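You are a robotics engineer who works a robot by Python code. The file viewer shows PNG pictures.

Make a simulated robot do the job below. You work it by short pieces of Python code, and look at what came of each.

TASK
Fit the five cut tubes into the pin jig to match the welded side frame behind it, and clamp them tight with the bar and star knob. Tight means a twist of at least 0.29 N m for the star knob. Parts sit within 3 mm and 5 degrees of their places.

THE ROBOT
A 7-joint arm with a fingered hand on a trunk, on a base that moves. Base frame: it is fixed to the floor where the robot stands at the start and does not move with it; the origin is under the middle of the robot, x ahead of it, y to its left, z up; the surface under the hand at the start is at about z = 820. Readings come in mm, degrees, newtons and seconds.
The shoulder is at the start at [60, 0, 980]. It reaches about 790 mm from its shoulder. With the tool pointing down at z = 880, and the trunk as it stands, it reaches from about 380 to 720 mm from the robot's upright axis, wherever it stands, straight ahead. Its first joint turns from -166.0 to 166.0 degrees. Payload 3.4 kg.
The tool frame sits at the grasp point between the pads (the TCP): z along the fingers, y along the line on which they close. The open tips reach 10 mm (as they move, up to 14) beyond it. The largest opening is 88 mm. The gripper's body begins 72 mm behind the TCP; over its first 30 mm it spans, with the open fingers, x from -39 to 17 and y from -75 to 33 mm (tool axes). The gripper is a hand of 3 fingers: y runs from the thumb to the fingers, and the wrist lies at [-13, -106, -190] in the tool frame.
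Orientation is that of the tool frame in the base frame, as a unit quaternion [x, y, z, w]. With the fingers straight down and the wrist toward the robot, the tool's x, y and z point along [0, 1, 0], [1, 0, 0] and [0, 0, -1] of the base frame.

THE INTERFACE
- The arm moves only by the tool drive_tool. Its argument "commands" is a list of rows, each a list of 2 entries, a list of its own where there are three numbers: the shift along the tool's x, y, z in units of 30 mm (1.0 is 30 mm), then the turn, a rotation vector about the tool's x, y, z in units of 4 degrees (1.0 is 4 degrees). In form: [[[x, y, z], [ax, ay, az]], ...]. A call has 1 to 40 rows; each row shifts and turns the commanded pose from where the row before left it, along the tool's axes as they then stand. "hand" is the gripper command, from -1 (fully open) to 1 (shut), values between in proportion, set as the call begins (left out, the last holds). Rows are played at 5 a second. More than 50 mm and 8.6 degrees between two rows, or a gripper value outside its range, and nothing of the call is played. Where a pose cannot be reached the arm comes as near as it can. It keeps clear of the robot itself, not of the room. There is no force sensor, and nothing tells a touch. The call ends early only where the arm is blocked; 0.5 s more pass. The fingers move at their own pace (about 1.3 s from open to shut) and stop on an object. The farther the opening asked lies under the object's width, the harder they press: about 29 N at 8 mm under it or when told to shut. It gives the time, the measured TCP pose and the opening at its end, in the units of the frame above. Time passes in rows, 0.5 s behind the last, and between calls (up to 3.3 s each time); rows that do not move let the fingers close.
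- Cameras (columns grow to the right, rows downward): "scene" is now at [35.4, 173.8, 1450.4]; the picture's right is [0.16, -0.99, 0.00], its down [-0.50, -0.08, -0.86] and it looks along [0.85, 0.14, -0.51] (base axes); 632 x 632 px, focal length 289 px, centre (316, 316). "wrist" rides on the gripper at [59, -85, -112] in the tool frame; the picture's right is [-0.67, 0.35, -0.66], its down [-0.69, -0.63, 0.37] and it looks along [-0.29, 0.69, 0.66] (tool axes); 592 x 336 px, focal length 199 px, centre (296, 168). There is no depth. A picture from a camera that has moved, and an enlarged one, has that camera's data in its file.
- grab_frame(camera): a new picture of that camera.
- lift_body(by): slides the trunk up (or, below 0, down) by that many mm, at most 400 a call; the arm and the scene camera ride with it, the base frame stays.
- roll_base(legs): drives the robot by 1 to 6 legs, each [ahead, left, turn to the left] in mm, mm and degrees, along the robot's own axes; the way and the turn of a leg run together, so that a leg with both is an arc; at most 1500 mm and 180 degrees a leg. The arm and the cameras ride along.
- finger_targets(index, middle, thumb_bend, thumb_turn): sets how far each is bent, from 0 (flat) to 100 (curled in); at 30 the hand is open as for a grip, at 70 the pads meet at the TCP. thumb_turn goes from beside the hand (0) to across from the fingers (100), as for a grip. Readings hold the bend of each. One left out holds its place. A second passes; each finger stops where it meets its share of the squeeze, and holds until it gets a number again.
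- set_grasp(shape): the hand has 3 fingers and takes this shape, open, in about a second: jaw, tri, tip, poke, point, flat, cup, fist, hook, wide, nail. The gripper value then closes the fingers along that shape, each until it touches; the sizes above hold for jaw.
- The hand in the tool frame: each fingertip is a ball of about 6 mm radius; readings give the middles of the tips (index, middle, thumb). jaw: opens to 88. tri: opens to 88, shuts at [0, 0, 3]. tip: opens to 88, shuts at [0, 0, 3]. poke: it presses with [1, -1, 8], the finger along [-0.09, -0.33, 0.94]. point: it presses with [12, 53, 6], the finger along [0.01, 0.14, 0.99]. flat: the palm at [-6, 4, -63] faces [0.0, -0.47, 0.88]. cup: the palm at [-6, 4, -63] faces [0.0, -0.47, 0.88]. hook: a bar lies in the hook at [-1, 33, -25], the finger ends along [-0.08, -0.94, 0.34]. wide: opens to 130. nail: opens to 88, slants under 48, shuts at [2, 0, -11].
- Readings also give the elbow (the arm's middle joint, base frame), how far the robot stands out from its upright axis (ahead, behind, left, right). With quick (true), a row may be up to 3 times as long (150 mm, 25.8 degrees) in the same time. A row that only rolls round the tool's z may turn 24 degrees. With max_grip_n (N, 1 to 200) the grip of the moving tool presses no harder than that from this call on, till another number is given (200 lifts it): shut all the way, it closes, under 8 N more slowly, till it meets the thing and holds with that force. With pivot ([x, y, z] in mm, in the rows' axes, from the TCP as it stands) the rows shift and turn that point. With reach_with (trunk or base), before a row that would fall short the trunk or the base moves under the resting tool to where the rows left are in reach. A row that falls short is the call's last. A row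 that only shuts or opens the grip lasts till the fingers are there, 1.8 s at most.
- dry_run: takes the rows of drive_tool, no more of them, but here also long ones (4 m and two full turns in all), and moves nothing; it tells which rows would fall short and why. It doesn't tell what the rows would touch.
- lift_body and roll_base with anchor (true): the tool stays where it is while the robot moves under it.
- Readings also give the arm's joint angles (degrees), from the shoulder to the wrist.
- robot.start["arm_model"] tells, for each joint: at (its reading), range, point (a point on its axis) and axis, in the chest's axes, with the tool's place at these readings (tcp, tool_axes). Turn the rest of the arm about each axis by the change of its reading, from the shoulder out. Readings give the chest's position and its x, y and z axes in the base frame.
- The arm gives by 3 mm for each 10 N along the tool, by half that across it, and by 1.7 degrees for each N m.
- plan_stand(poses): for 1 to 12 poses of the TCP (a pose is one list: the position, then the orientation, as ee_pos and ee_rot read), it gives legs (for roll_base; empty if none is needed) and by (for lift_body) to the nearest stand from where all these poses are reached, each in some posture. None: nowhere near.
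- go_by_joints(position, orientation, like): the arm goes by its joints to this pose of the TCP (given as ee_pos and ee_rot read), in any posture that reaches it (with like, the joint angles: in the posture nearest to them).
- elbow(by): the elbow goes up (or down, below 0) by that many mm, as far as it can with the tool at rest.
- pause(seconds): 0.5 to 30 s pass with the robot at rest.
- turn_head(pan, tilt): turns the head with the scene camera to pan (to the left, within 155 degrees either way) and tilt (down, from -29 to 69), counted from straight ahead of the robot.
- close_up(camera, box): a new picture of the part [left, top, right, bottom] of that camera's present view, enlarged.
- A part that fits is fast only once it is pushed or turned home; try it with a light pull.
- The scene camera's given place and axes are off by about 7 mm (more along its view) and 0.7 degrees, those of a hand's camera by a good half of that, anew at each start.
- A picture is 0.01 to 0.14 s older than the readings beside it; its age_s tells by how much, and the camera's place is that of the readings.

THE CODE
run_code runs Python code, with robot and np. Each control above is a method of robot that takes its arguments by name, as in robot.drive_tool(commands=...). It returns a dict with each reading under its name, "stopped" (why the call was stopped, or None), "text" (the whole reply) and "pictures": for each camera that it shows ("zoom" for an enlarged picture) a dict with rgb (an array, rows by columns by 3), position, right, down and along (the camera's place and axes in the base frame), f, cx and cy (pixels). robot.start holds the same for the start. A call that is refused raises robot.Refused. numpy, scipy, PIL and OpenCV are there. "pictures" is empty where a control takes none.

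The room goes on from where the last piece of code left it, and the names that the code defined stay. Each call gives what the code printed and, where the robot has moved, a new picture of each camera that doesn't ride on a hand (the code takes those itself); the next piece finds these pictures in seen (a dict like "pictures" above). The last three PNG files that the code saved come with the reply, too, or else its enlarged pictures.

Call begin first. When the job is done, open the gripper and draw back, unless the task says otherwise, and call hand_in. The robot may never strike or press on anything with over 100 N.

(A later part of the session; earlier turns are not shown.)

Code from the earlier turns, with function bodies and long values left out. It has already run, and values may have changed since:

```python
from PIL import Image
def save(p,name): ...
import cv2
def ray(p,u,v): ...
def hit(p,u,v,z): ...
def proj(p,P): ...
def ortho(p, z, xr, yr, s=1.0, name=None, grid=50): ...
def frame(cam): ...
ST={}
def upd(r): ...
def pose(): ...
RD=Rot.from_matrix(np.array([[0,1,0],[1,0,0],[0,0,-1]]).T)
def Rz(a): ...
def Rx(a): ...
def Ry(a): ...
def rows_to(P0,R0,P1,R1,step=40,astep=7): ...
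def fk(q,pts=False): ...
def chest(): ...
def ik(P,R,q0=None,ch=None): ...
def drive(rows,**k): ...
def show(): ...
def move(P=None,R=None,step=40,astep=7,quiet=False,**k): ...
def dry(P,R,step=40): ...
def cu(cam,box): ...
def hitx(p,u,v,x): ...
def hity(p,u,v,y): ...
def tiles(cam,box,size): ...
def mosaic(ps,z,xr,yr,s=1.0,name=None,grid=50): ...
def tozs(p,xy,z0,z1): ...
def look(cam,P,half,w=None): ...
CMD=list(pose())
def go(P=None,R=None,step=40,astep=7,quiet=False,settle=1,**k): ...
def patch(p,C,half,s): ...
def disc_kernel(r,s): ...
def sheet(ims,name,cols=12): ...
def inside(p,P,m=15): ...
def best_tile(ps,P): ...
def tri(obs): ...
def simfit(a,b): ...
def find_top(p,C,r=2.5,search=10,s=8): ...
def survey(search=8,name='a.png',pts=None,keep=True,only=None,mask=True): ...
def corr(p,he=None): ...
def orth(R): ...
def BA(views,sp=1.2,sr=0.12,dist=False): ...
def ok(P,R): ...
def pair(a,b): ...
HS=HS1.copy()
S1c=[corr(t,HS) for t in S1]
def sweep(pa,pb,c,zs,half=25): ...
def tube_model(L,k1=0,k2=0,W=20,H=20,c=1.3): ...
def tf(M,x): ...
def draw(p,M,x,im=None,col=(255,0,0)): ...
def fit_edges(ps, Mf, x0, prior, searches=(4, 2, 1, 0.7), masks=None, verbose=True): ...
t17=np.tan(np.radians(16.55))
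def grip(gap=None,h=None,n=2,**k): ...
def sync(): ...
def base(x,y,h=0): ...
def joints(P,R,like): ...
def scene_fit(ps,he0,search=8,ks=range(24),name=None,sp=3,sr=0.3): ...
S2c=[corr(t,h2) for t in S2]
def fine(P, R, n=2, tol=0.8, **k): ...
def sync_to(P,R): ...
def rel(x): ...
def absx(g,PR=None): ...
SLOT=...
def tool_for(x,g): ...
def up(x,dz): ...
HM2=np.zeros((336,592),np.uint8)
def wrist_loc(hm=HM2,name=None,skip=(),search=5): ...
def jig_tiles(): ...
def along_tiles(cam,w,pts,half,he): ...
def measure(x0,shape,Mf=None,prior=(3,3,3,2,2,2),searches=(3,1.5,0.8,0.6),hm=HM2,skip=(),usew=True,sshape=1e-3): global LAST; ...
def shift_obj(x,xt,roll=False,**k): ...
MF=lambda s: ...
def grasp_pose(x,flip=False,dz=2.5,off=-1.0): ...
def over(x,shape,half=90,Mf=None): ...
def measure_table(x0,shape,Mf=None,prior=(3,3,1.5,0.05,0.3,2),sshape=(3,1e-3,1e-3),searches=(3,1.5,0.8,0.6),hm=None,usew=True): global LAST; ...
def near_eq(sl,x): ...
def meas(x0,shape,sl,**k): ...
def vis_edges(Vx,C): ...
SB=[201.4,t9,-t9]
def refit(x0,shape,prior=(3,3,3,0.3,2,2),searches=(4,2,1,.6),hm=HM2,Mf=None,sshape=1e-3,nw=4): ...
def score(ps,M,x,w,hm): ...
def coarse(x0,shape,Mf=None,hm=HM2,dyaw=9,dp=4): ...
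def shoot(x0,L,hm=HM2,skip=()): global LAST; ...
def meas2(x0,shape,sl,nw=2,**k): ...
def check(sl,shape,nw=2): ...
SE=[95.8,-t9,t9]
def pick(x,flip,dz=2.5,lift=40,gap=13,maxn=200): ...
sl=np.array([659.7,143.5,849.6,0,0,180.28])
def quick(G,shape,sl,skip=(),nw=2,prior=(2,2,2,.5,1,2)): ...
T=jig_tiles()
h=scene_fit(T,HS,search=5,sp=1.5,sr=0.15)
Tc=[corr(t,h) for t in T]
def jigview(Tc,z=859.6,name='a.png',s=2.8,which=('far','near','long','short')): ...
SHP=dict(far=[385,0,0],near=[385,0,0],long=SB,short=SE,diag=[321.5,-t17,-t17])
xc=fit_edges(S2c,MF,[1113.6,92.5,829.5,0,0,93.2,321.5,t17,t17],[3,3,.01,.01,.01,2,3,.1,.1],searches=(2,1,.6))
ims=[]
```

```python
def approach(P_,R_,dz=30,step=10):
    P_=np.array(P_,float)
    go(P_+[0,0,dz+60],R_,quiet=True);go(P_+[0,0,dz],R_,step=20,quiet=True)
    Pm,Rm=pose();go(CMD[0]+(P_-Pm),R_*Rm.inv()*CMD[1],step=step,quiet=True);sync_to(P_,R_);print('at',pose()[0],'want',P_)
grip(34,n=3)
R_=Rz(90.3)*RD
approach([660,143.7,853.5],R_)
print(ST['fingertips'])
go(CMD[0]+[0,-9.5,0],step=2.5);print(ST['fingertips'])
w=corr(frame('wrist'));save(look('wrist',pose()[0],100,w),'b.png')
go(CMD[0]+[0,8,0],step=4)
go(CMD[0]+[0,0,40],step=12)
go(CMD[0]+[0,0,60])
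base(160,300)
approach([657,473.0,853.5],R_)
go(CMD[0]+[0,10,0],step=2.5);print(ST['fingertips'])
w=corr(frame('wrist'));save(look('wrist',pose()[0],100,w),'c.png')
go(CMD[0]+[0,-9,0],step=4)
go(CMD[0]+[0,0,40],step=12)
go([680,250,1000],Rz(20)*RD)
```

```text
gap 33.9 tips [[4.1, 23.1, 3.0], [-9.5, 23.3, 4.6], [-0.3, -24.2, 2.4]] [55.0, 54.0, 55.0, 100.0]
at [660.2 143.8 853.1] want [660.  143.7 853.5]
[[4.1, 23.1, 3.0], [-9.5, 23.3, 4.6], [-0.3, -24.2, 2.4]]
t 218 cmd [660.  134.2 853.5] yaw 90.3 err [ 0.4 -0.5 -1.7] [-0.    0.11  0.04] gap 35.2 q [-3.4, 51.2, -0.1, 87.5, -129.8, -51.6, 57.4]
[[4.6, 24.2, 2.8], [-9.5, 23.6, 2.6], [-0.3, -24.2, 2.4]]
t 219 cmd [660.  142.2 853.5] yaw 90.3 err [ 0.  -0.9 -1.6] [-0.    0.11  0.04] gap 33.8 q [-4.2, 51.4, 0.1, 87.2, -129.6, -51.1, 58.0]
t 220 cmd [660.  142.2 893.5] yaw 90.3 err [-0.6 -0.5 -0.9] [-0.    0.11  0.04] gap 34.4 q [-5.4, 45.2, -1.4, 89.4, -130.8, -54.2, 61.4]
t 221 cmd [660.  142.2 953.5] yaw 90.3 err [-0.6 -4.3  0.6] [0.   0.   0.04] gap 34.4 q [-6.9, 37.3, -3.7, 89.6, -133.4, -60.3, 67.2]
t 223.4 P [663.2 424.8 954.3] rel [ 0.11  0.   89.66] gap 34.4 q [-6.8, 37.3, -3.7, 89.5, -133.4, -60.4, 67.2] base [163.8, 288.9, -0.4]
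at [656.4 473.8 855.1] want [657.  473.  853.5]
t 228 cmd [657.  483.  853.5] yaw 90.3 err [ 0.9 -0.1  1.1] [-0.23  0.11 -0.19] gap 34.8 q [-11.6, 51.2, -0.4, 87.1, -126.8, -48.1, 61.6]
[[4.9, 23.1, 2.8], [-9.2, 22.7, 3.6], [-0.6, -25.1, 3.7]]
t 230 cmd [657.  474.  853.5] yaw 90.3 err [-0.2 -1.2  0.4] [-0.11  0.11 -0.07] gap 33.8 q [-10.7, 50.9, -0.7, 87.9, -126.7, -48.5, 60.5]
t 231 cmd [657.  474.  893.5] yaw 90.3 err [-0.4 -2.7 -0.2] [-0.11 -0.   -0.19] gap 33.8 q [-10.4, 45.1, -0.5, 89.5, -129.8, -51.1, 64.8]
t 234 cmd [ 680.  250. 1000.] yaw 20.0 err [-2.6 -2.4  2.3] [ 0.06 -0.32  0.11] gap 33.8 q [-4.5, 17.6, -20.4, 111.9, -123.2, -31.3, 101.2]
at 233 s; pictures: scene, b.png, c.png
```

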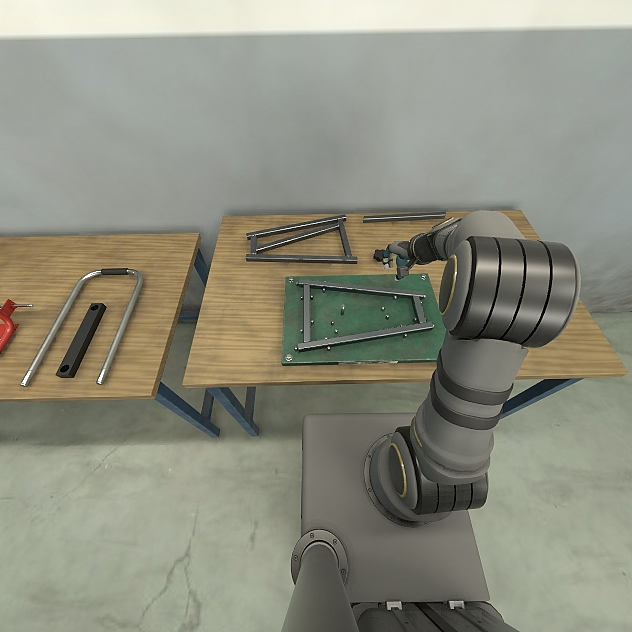

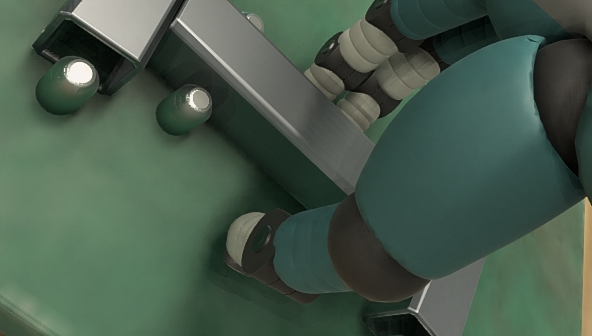

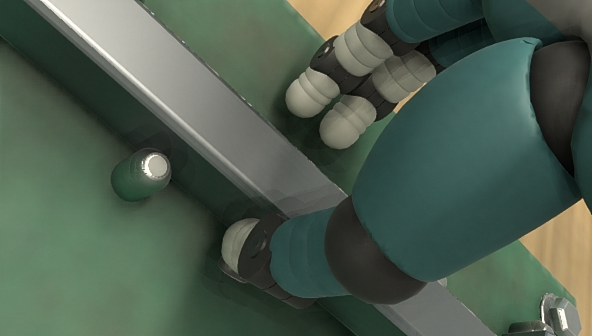

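```python
T=jig_tiles();h=scene_fit(T,HS,search=5,sp=1.5,sr=0.15);Tc=[corr(t,h) for t in T]
TOPONLY=True
for k in('long','short'):
    x=fit_edges(Tc,MF,np.r_[SLOT[k],SHP[k]],[1,1,.01,.01,.01,1,.01,.001,.001],searches=(1.2,.8,.5));print(k,x[:6]-SLOT[k])
TOPONLY=False
base(160,20)
za=corr(cu('scene',[520,250,630,360]),HS);save(za,'a.png')
zb=corr(cu('scene',[400,170,510,280]),HS);save(zb,'b.png')
s=corr(frame('scene'),HS);zc=corr(look('scene',pose()[0]+[0,0,30],53,s),HS);save(zc,'c.png')
```

```text
mean pin offset [-0.01  0.09  0.  ]
scene 11 [-1.05  2.05 -6.12] [-1.14 -0.03  0.73] rms 0.10502680069074338
fit [657.15 474.   849.6   -0.    -0.     0.15 201.4    0.16  -0.16] sd [0.07 0.04 0.01 0.01 0.01 0.03 0.01 0.   0.  ] n 92 inl 1.00
long [-0.9   0.38 -0.   -0.   -0.   -0.13]
fit [659.73 143.79 849.6   -0.     0.   180.52  95.8   -0.16   0.16] sd [0.07 0.07 0.01 0.01 0.01 0.1  0.01 0.   0.  ] n 52 inl 0.88
short [ 0.03  0.29  0.   -0.    0.    0.24]
t 235.5 P [ 676.   -19.6 1001.7] rel [-0.12 -0.22 20.52] gap 33.8 q [-4.5, 17.7, -20.4, 111.8, -123.2, -31.3, 101.2] base [158.9, 19.4, -0.2]
at 235 s; pictures: scene, a.png, b.png, c.png
```

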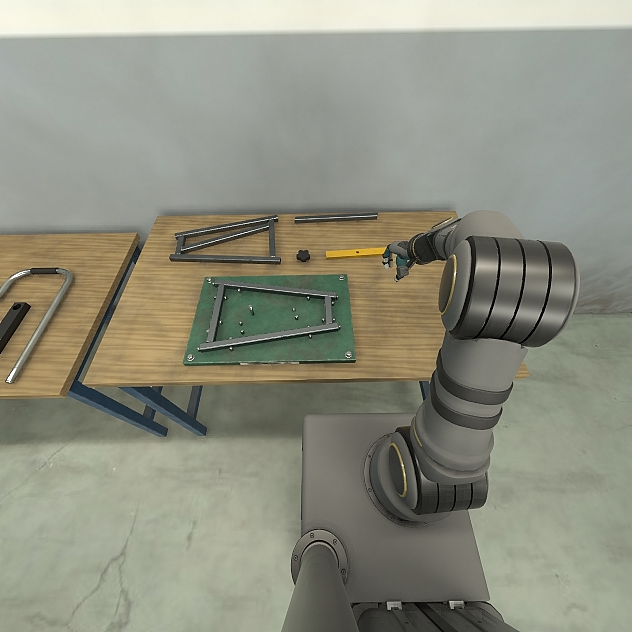

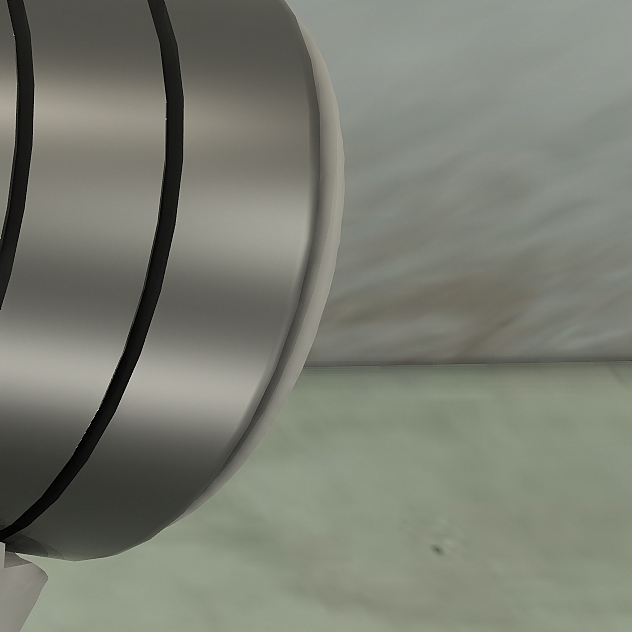

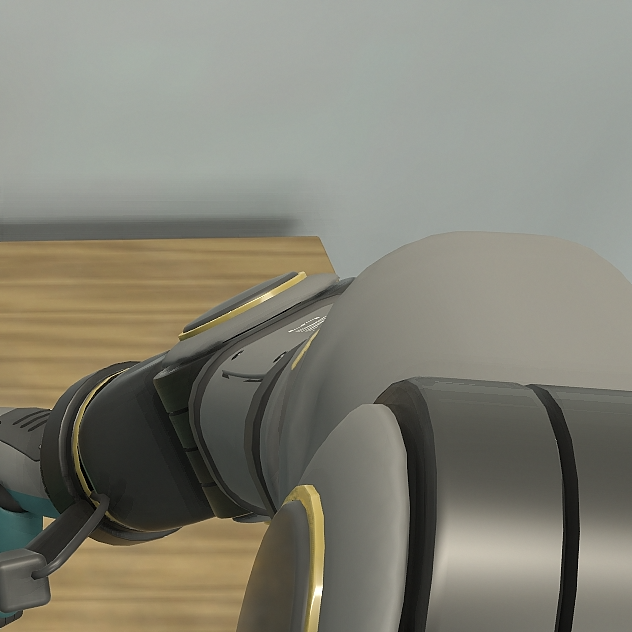

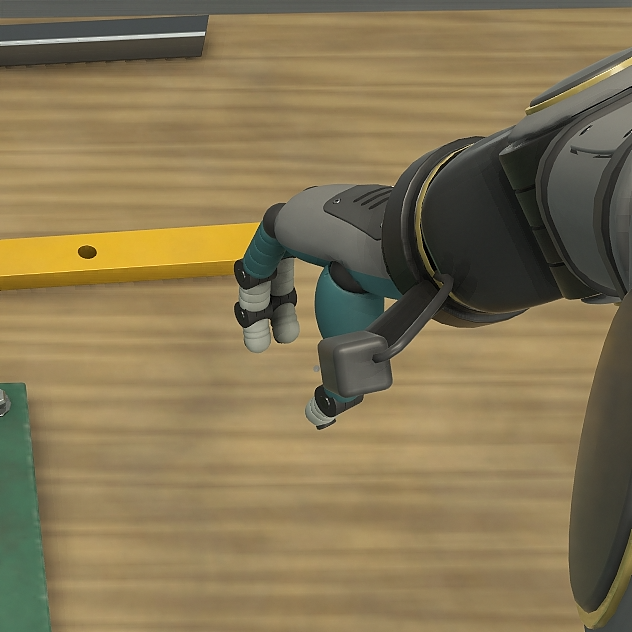

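```python
print(hit(za,320,366,0),hit(za,625,361,0),hit(zb,5,240,819.5),hit(zb,318,236,819.5))
P,R=pose()
# index PIP joint centre: scene ray meets tool plane x=+14
def hit_tool(p,u,v,ax,val):
    o=R.inv().apply(np.array(p['position'])-P);d=R.inv().apply(ray(p,u,v));return o+d*(val-o[ax])/d[ax]
w=corr(frame('wrist'));zw=corr(cu('wrist',[270,110,400,210]));save(zw,'a.png')
for val in (12,16,20): print(val,hit_tool(zc,243,271,0,val),hit_tool(zc,242,312,0,val))
```

```text
[ 1199.76 -1503.71     0.  ] [ 1200.49 -1848.85     0.  ] [1161.94 -168.79  819.5 ] [1161.67 -388.42  819.5 ]
12 [ 12.    38.13 -24.87] [12.   31.73 -6.19]
16 [ 16.    33.17 -30.88] [ 16.    26.84 -12.41]
20 [ 20.    28.2  -36.89] [ 20.    21.95 -18.63]
at 235 s; pictures: a.png
```

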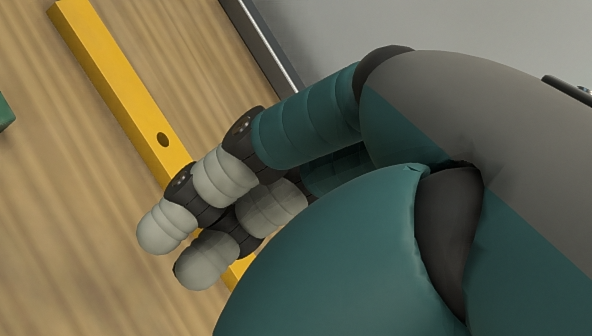

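```python
print(ST['trunk travel left (down, up)'],ST['chest position'])
go([680,0,1010],Rz(3)*RD)
base(250,-40);base(445,-40)
xc=np.array([1114.2,93.3,829.5,0,0,93.16]);SC=[322.2,t17,t17];SHP['diag']=SC
P_,R_=grasp_pose(xc,flip=False);print(ok(P_+[0,0,100],R_),ok(P_,R_))
print(ST['trunk travel left (down, up)'],ST['chest position'])
```

```text
[-591.0, -1.0] [159.3, 21.3, 1117.4]
t 237 cmd [ 680.    0. 1010.] yaw 3.0 err [ 1.3  1.2 -1.1] [-0.08 -0.08 -0.  ] gap 33.8 q [-21.3, 14.9, -29.9, 114.9, -139.3, -19.2, 136.7]
t 237.9 P [ 774.3  -57.3 1009.4] rel [-0.08 -0.08  3.24] gap 33.8 q [-21.3, 14.9, -29.9, 114.9, -139.3, -19.2, 136.6] base [252.7, -38.3, -0.0]
t 239.8 P [ 968.5  -57.2 1009.4] rel [-0.08 -0.08  3.56] gap 33.8 q [-21.3, 14.9, -29.9, 114.9, -139.3, -19.2, 136.6] base [446.9, -41.4, 0.8]
True True
[-591.0, -1.0] [447.5, -39.9, 1117.8]
at 240 s; pictures: scene
```

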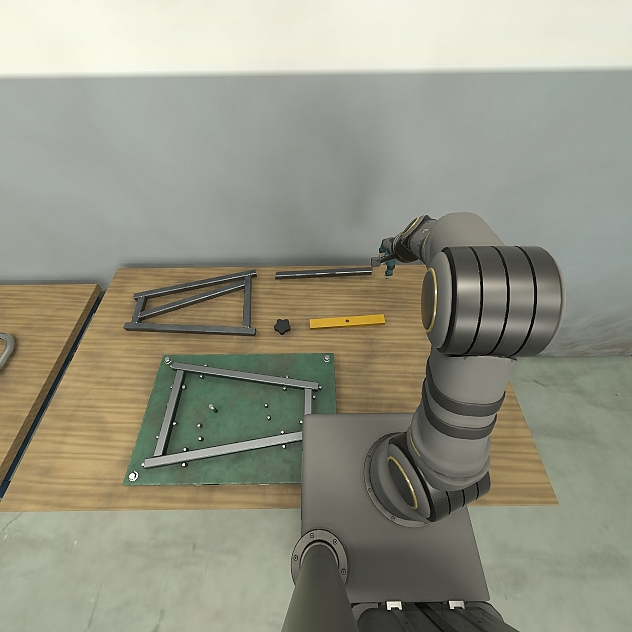

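```python
go(P_+[-20,0,110],R_)
go(P_+[0,0,35],R_,step=20)
TOPONLY=True
x=measure_table(xc,SC,prior=(3,3,.01,.01,.01,2),sshape=(3,.02,.02))
x=fit_edges(LAST['W'],MF,x,[3,3,.01,.01,.01,2,3,.02,.02],searches=(2,1,.6))
TOPONLY=False
```

```text
t 242 cmd [1094.14   94.3   942.  ] yaw 3.2 err [-0.94  0.1  -2.  ] [-0.24 -0.09 -0.16] gap 33.8 q [-39.3, 55.2, -41.9, 75.3, -130.0, -27.4, 161.4]
t 243 cmd [1114.14   94.3   867.  ] yaw 3.2 err [0.76 0.6  0.4 ] [-0.16 -0.17 -0.41] gap 33.8 q [-34.0, 67.6, -38.2, 65.4, -125.2, -23.7, 160.3]
fit [1113.93   93.92  829.5    -0.     -0.01   93.25  322.17    0.3     0.3 ] sd [0.03 0.03 0.01 0.01 0.01 0.01 0.07 0.01 0.01] n 242 inl 0.99
fit [1112.19   95.47  829.5    -0.     -0.01   93.16  316.79    0.25    0.33] sd [0.03 0.07 0.01 0.01 0.01 0.02 0.12 0.01 0.01] n 212 inl 0.98
at 243 s; pictures: scene, a.png, b.png
```

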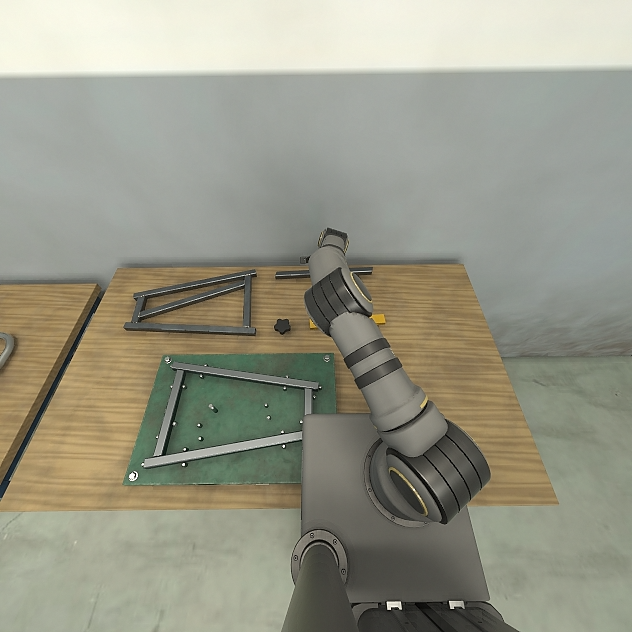

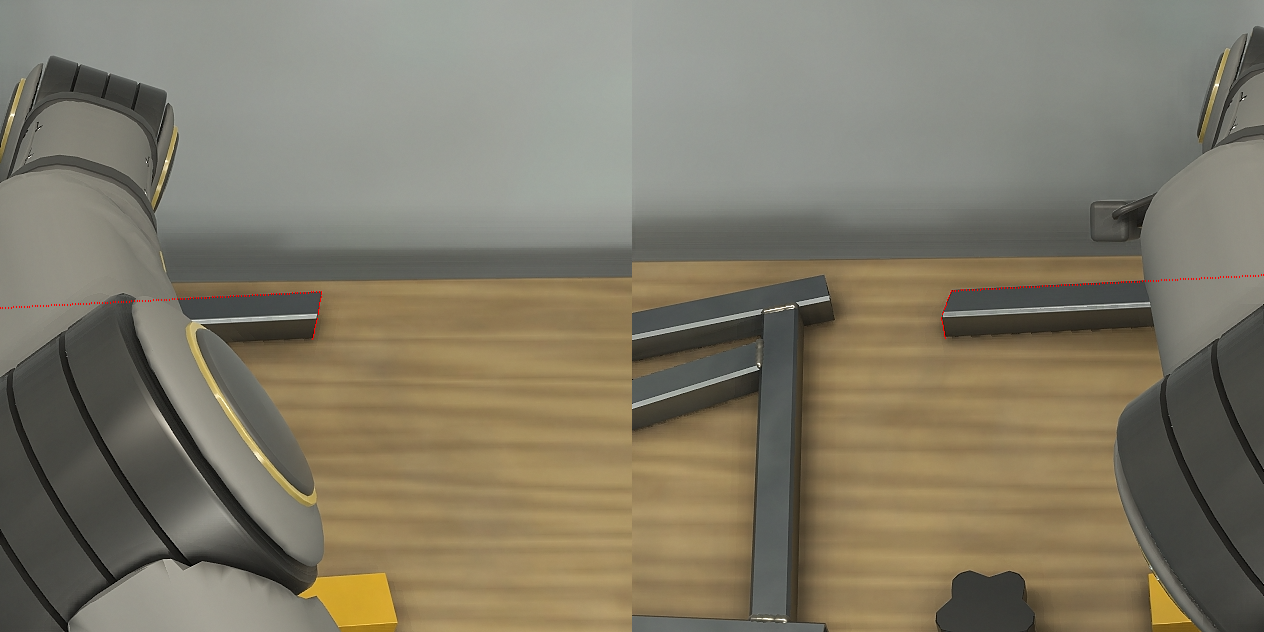

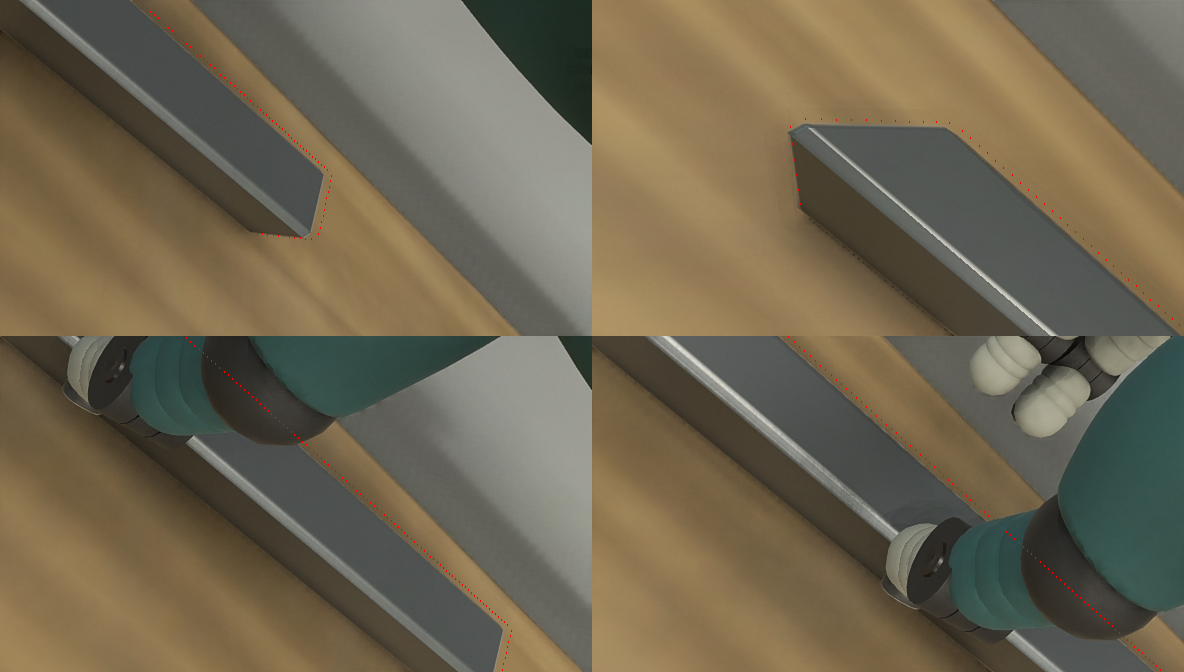

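```python
G=pick(np.array([1114.0,93.6,829.5,0,0,93.18]),False,dz=1.2,gap=11.5)
over(absx(G),SC)
```

```text
t 244 cmd [1113.19   94.    830.3 ] yaw 3.6 err [-0.09  1.4   0.1 ] [ 0.01 -0.32 -0.1 ] gap 33.8 q [-31.7, 71.9, -34.9, 63.2, -122.4, -20.4, 157.0]
pre-close [1113.1   95.4  830.4] want [1113.94   94.6   830.7 ]
gap 17.1 tips [[4.5, 14.7, 2.9], [-8.9, 14.5, 2.5], [0.3, -11.4, 0.6]] [63.0, 62.0, 62.0, 100.0]
G [-1.95  0.69  0.99]
t 248 cmd [1113.19   94.    870.3 ] yaw 3.6 err [1.11 0.   0.6 ] [-0.01  0.16 -0.18] gap 16.5 q [-33.5, 66.7, -37.4, 65.7, -125.6, -24.1, 159.5]
[[3.7, 14.5, 2.3], [-8.9, 14.5, 2.5], [0.4, -13.3, 2.0]]
at 248 s; pictures: scene, b.png, c.png
```

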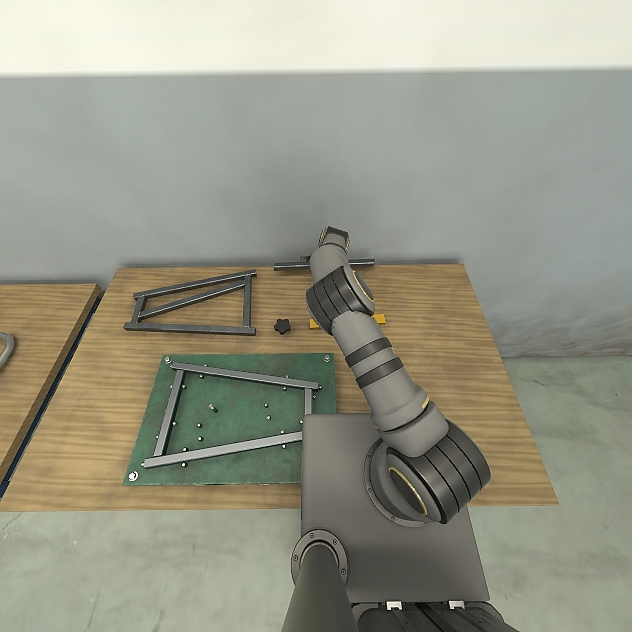

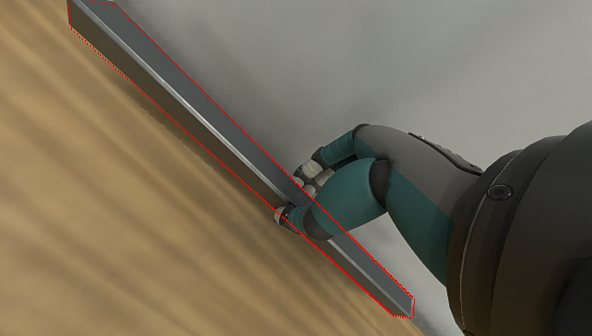

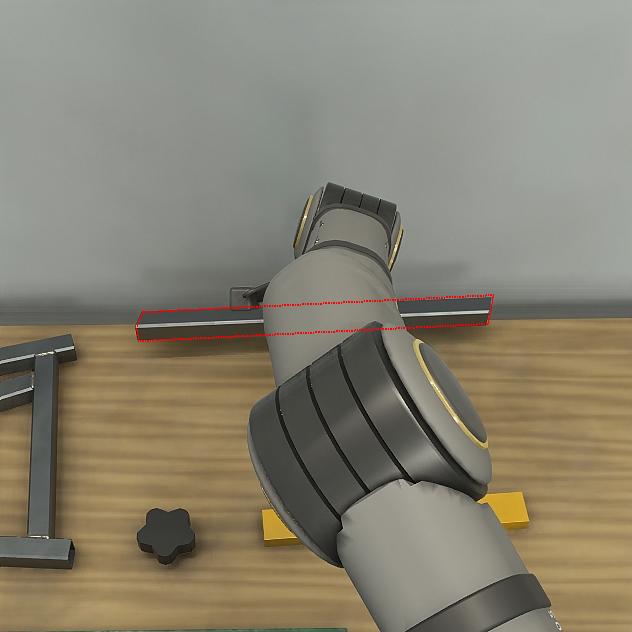

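```python
go([1020,60,975],Rz(16)*RD,step=20)
base(230,-40);base(120,200)
sl=np.array([634.8,308.7,849.6,0,0,106.83])
P_,R_=tool_for(up(sl,80),G);print(ok(P_,R_));go(P_,R_,step=25,astep=6)
P_,R_=tool_for(up(sl,30),G);go(P_,R_,step=12)
x=meas2(absx(G),SC,sl,dyaw=4,dp=2)
```

```text
t 250 cmd [1020.   60.  975.] yaw 16.0 err [0.6 1.9 1.5] [ 0.02 -0.16 -0.06] gap 16.5 q [-31.6, 31.3, -29.4, 100.0, -126.4, -21.9, 130.0]
t 252.4 P [802.8  56.7 976. ] rel [-0.09 -0.07 15.02] gap 16.5 q [-31.7, 31.3, -29.4, 99.9, -126.4, -22.0, 130.0] base [226.8, -32.2, -0.7]
t 254.3 P [697.7 288.1 976.4] rel [-0.02 -0.16 15.11] gap 16.5 q [-31.5, 31.3, -29.3, 100.0, -126.3, -22.0, 129.9] base [119.6, 198.8, -0.4]
True
t 256 cmd [633.57 310.36 930.6 ] yaw 17.1 err [0.13 1.04 1.5 ] [-0.4   0.17 -0.06] gap 16.8 q [-23.4, 25.1, -12.6, 116.0, -110.1, -8.0, 109.0]
t 257 cmd [633.57 310.36 880.6 ] yaw 17.1 err [1.43 0.24 2.3 ] [0.18 0.17 0.03] gap 14.5 q [18.5, 38.0, 33.6, 115.4, -115.8, 12.1, 98.0]
mean pin offset [0.09 0.06 0.  ]
scene 7 [-2.01  1.85 -6.09] [-1.15  0.03  0.74] rms 0.09806639483363257
wrist [4, 8, 9, 10, 13, 17, 23] shift [-0.45 -0.32 -0.22] [ 0.01 -0.1   0.18] rms 0.16
[(1087, -1.0, 0.0), (1087, 1.0, -2.0), (1081, -2.0, 2.0)]
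fit [634.95 310.44 883.41  -0.16  -0.03 105.58 322.2    0.3    0.3 ] sd [0.09 0.06 0.13 0.82 0.06 0.04 0.   0.   0.  ] n 143 inl 0.92
off [ 0.15  1.74 33.81 -0.16 -0.03 -1.25]
at 257 s; pictures: scene, a.png, b.png
```

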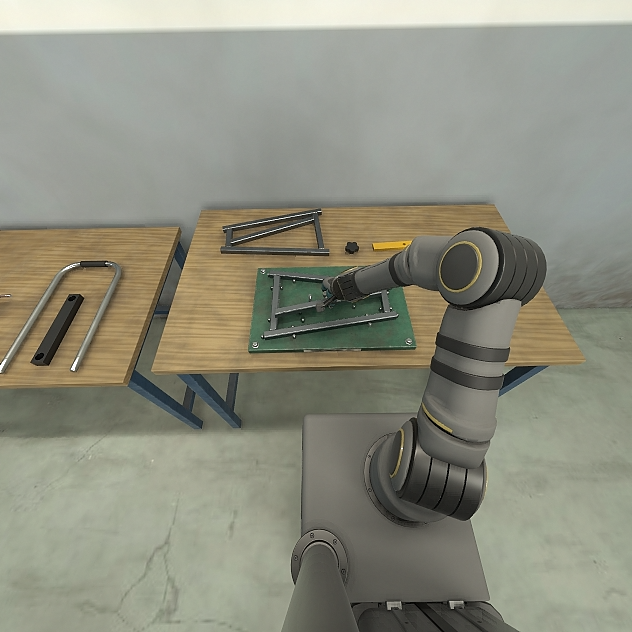

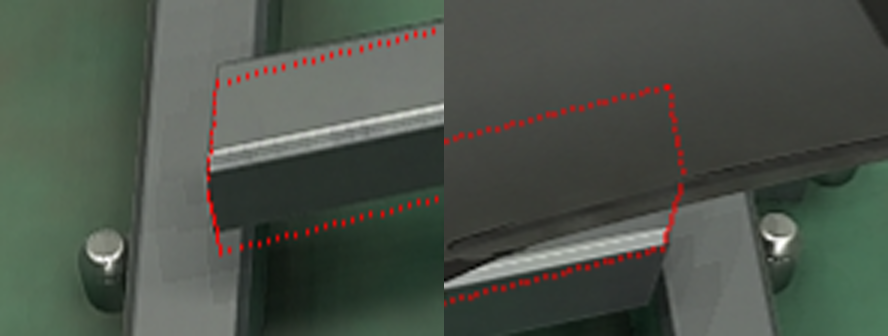

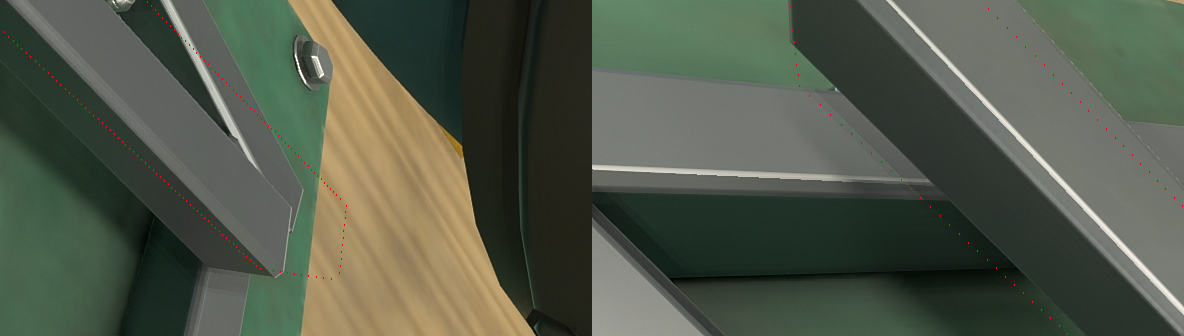

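```python
def coarse2(x0,shape,zs=(-4,-2,0,2),ps_=np.arange(-6,6.1,1),ys=np.arange(-4,4.1,1)):
    M=MF(shape);ps=LAST['T']+LAST['W'];c=[]
    for dz in zs:
      for dy in ys:
        for p_ in ps_:
            x=np.array(x0[:6],float);x[5]+=dy;x[4]=p_;x[2]+=dz;c.append((score(ps,M,x,LAST['w'],HM2),x))
    c.sort(key=lambda t:-t[0]);print([(int(a),b[2:]) for a,b in c[:3]]);return c[0][1]
x0=absx(G);x0[3]=0
x1=coarse2(x0,SC,zs=(-5,-3,-1),ps_=np.arange(-6,-0.9,0.7),ys=np.arange(-4,1.1,0.7))
x=refit(x1,SC,prior=(3,3,3,1,2,2),searches=(2,1,.6),nw=4);print(x[:6]-sl)
```

```text
[(1887, array([876.89,   0.  ,  -3.2 , 104.96])), (1881, array([876.89,   0.  ,  -3.9 , 105.66])), (1796, array([876.89,   0.  ,  -1.1 , 103.56]))]
fit [634.15 310.25 879.58  -0.67  -3.36 105.3  322.2    0.3    0.3 ] sd [0.06 0.06 0.07 0.47 0.03 0.02 0.   0.   0.  ] n 380 inl 0.96
[-0.65  1.55 29.98 -0.67 -3.36 -1.53]
at 257 s; pictures: a.png, b.png
```

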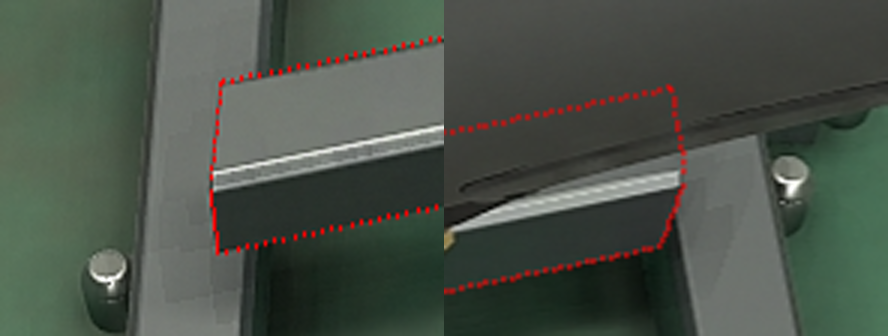

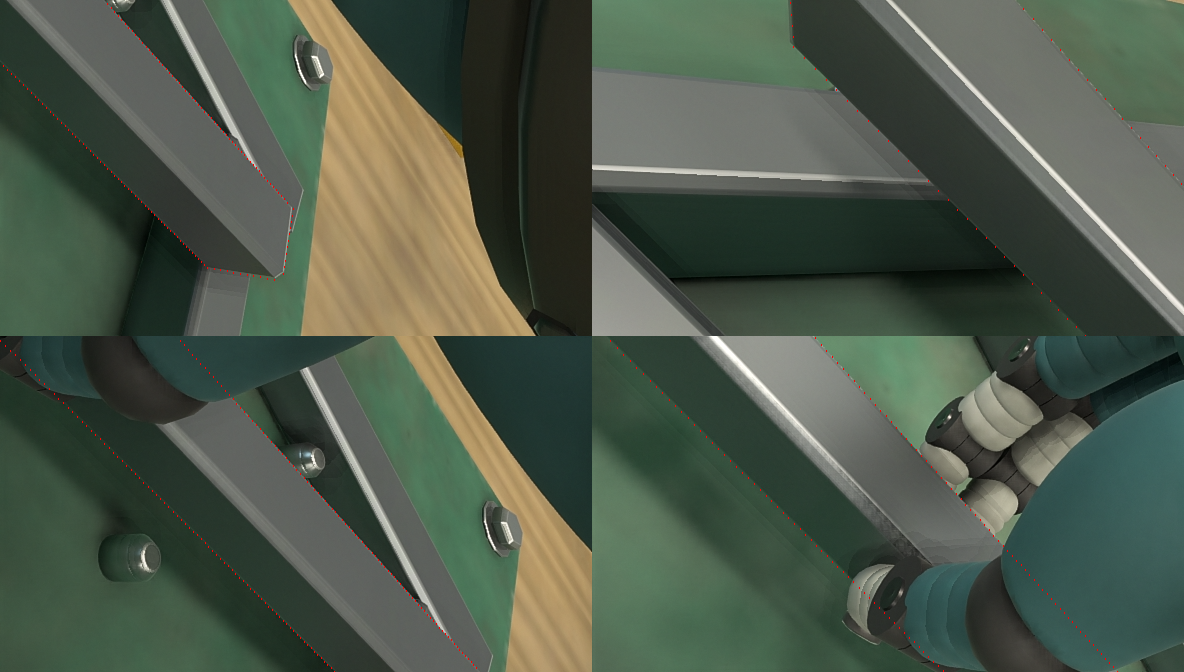

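```python
x[3]=0;G=rel(x)
shift_obj(x,up(sl,26),step=2,astep=1)
def meas3(G,shape,sl,nw=2,dp=2.1,dy=2.1):
    x0=absx(G);x0[3]=0;x0[5]=sl[5]+(x0[5]-sl[5]+180)%360-180
    shoot(x0,shape[0])
    x1=coarse2(x0,shape,zs=(-1.5,0,1.5),ps_=x0[4]+np.arange(-dp,dp+.01,.7),ys=np.arange(-dy,dy+.01,.7))
    x=refit(x1,shape,prior=(3,3,3,1,2,2),searches=(2,1,.6),nw=nw);print('off',x[:6]-sl);return x
x=meas3(G,SC,sl)
```

```text
t 259 cmd [634.16 309.02 876.61] yaw 18.6 err [-0.96  0.78  1.69] [ 0.02  0.18 -0.03] gap 16.0 q [16.4, 38.2, 32.6, 115.3, -115.8, 14.4, 96.1]
mean pin offset [ 0.14 -0.07  0.  ]
scene 6 [-1.88  1.93 -6.08] [-1.15  0.02  0.74] rms 0.13496559996528698
wrist [4, 8, 9, 10, 13, 23] shift [ 0.53 -0.81 -0.25] [ 0.   -0.05 -0.01] rms 0.14
[(1226, array([876.5 ,   0.  ,  -1.96, 106.78])), (1224, array([876.5 ,   0.  ,   0.14, 105.38])), (1222, array([876.5 ,   0.  ,  -1.26, 106.08]))]
fit [633.12 308.58 876.41  -2.    -2.13 107.11 322.2    0.3    0.3 ] sd [0.19 0.06 0.26 0.65 0.1  0.06 0.   0.   0.  ] n 206 inl 0.87
off [-1.68 -0.12 26.81 -2.   -2.13  0.28]
at 259 s; pictures: scene, a.png, b.png
```

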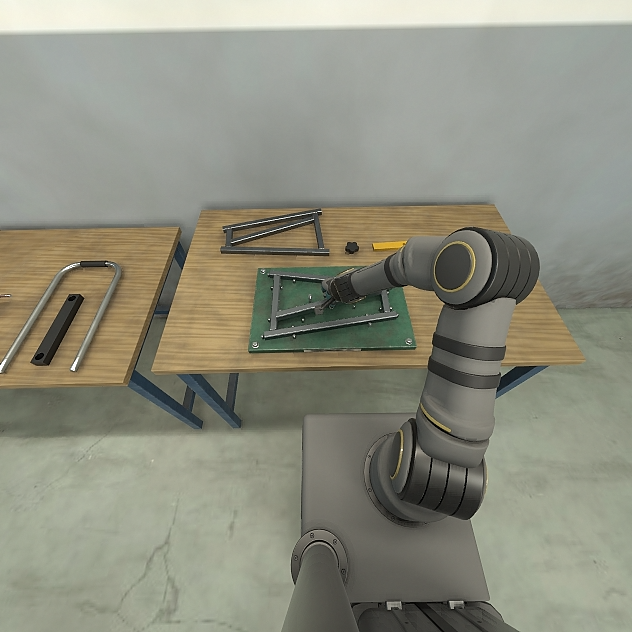

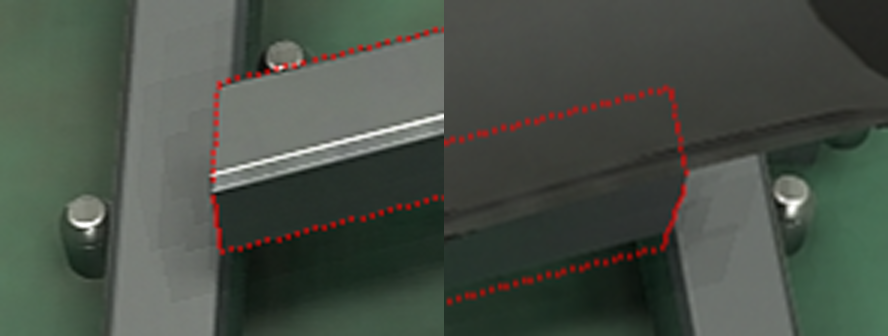

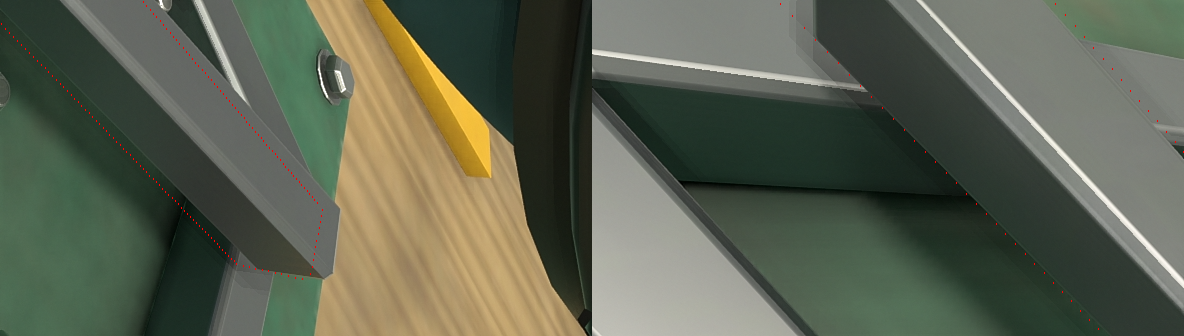

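```python
def multi(x0,shape,starts,nw=2):
    c=[]
    for dz,p_,dy in starts:
        x1=np.array(x0[:6],float);x1[2]+=dz;x1[4]=p_;x1[5]+=dy;x1[3]=0
        def masks(p,Q):
            if p['rgb'].shape[0]==632: return np.zeros(len(Q),bool)
            U=np.round(proj(LAST['w'],Q)).astype(int);return HM2[U[:,1].clip(0,335),U[:,0].clip(0,591)]>0
        x=fit_edges(LAST['T']+LAST['W'],MF,np.r_[x1,shape],[3,3,3,.5,2,2,1e-3,1e-3,1e-3],searches=(2.5,1.2,.6),masks=masks,verbose=False)
        c.append((score(LAST['T']+LAST['W'],MF(shape),x,LAST['w'],HM2),x))
    c.sort(key=lambda t:-t[0])
    for a,b in c[:4]: print(int(a),b[:6])
    return refit(c[0][1],shape,prior=(3,3,3,.5,2,2),searches=(.8,.6),nw=nw)
x=multi([633.5,308.6,876,0,0,106.8],SC,[(0,-1,-.5),(0,-.5,-1),(0,0,-1.2),(0,0,0),(0,-1,0),(1,-.5,-.5)],nw=4);print(x[:6]-sl)
```

```text
1688 [635.1  308.59 876.06   0.12  -0.37 106.55]
1686 [635.08 308.58 876.07   0.12  -0.37 106.55]
1682 [635.   308.56 876.1   -0.18  -0.37 106.53]
1634 [634.08 308.54 877.09  -0.07  -0.7  106.87]
fit [635.11 308.63 876.05   0.26  -0.36 106.55 322.2    0.3    0.3 ] sd [0.05 0.06 0.06 0.35 0.03 0.02 0.   0.   0.  ] n 317 inl 0.95
[ 0.31 -0.07 26.45  0.26 -0.36 -0.28]
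at 259 s; pictures: a.png, b.png
```

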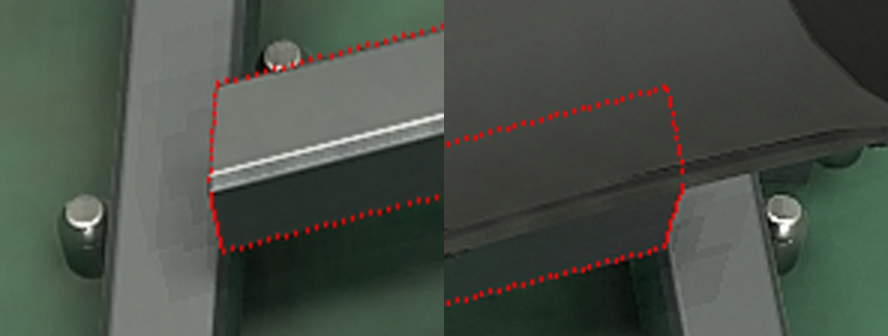

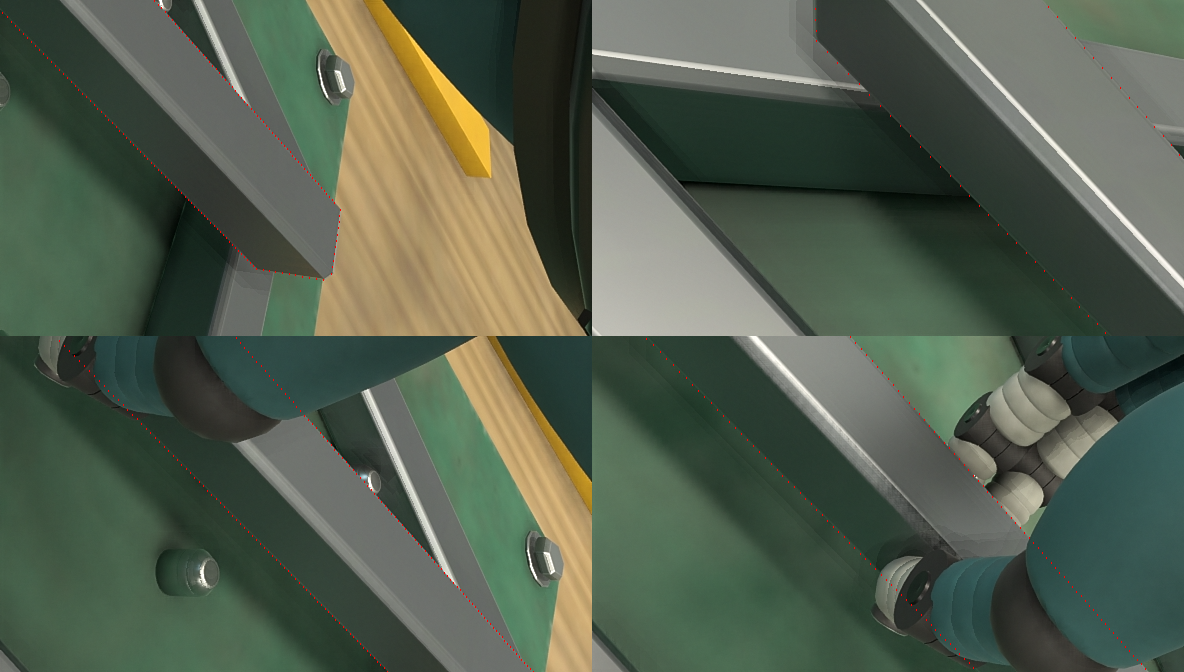

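```python
x[3]=0;G=rel(x);sl[1]=308.85
shift_obj(x,up(sl,14),step=2)
x0=absx(G);shoot(x0,SC[0])
x=multi(x0,SC,[(0,x0[4],0),(0,-1.5,0),(0,1.5,0),(2,-2.5,0),(2,2.5,0)],nw=2);print(x[:6]-sl)
```

```text
t 261 cmd [633.84 309.25 864.14] yaw 18.8 err [-0.14  0.95  0.56] [-0.18  0.13  0.03] gap 16.0 q [18.2, 41.8, 34.8, 115.1, -121.7, 17.4, 99.1]
mean pin offset [0.05 0.02 0.  ]
scene 10 [-2.04  1.85 -6.37] [-1.15  0.03  0.75] rms 0.12904455264765727
wrist [4, 8, 9, 10, 23] shift [ 0.33 -0.55 -0.23] [ 0.06 -0.01  0.13] rms 0.15
2226 [634.46 308.91 862.32   0.4    0.05 107.34]
2226 [634.44 308.88 862.35   0.44   0.08 107.32]
2217 [634.07 308.75 862.83  -0.07   0.25 107.19]
1437 [635.1  309.01 863.77  -0.16   1.72 107.14]
fit [634.46 308.87 862.35   0.78   0.08 107.32 322.2    0.3    0.3 ] sd [0.05 0.06 0.06 0.38 0.02 0.02 0.   0.   0.  ] n 384 inl 0.97
[-0.34  0.02 12.75  0.78  0.08  0.49]
at 261 s; pictures: scene, a.png, b.png
```

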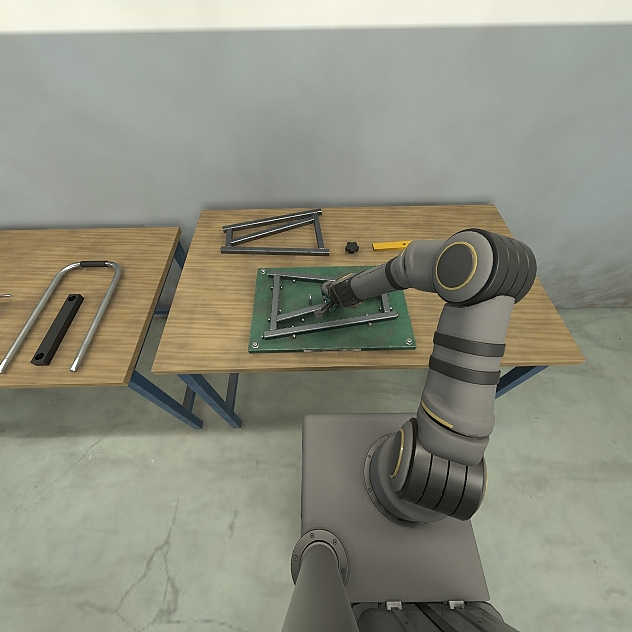

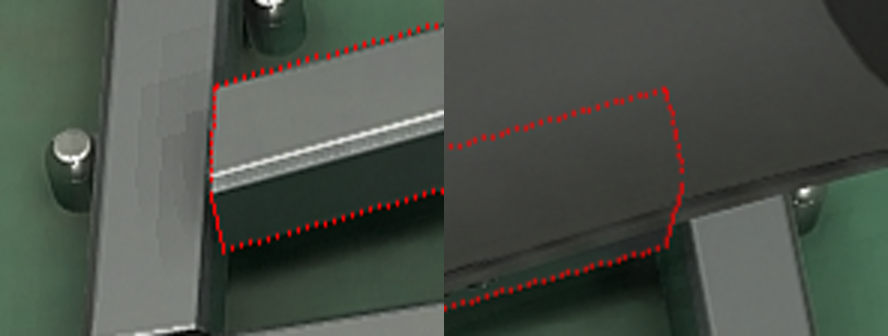

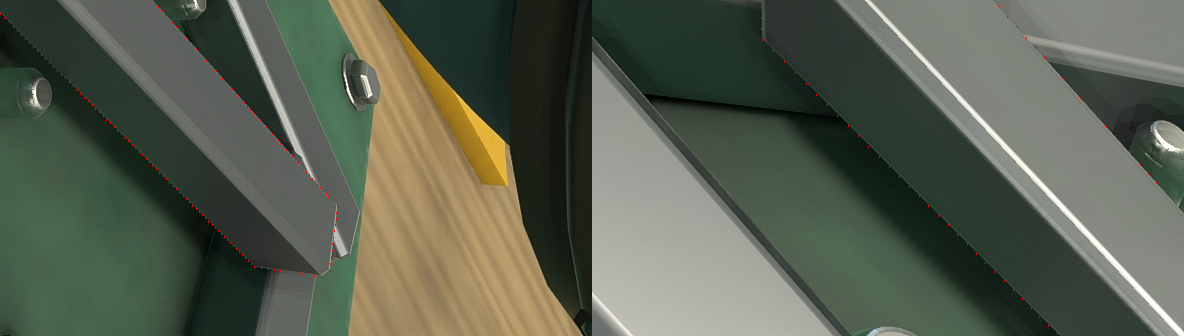

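```python
x[3]=0
shift_obj(x,up(sl,-0.5),step=2)
check(sl,SC,nw=4)
```

```text
t 262 cmd [634.19 309.23 850.9 ] yaw 18.4 err [0.51 1.57 2.4 ] [-0.23 -0.06  0.27] gap 15.9 q [19.1, 44.9, 35.7, 114.2, -125.0, 19.2, 100.7]
mean pin offset [ 0.29 -0.07  0.  ]
scene 5 [-2.3   1.85 -6.67] [-1.16  0.04  0.75] rms 0.09074111192136186
wrist [4, 9, 10, 17, 23] shift [-0.19 -1.26 -0.87] [0.03 0.01 0.15] rms 0.11
at 262 s; pictures: scene, a.png, b.png
```

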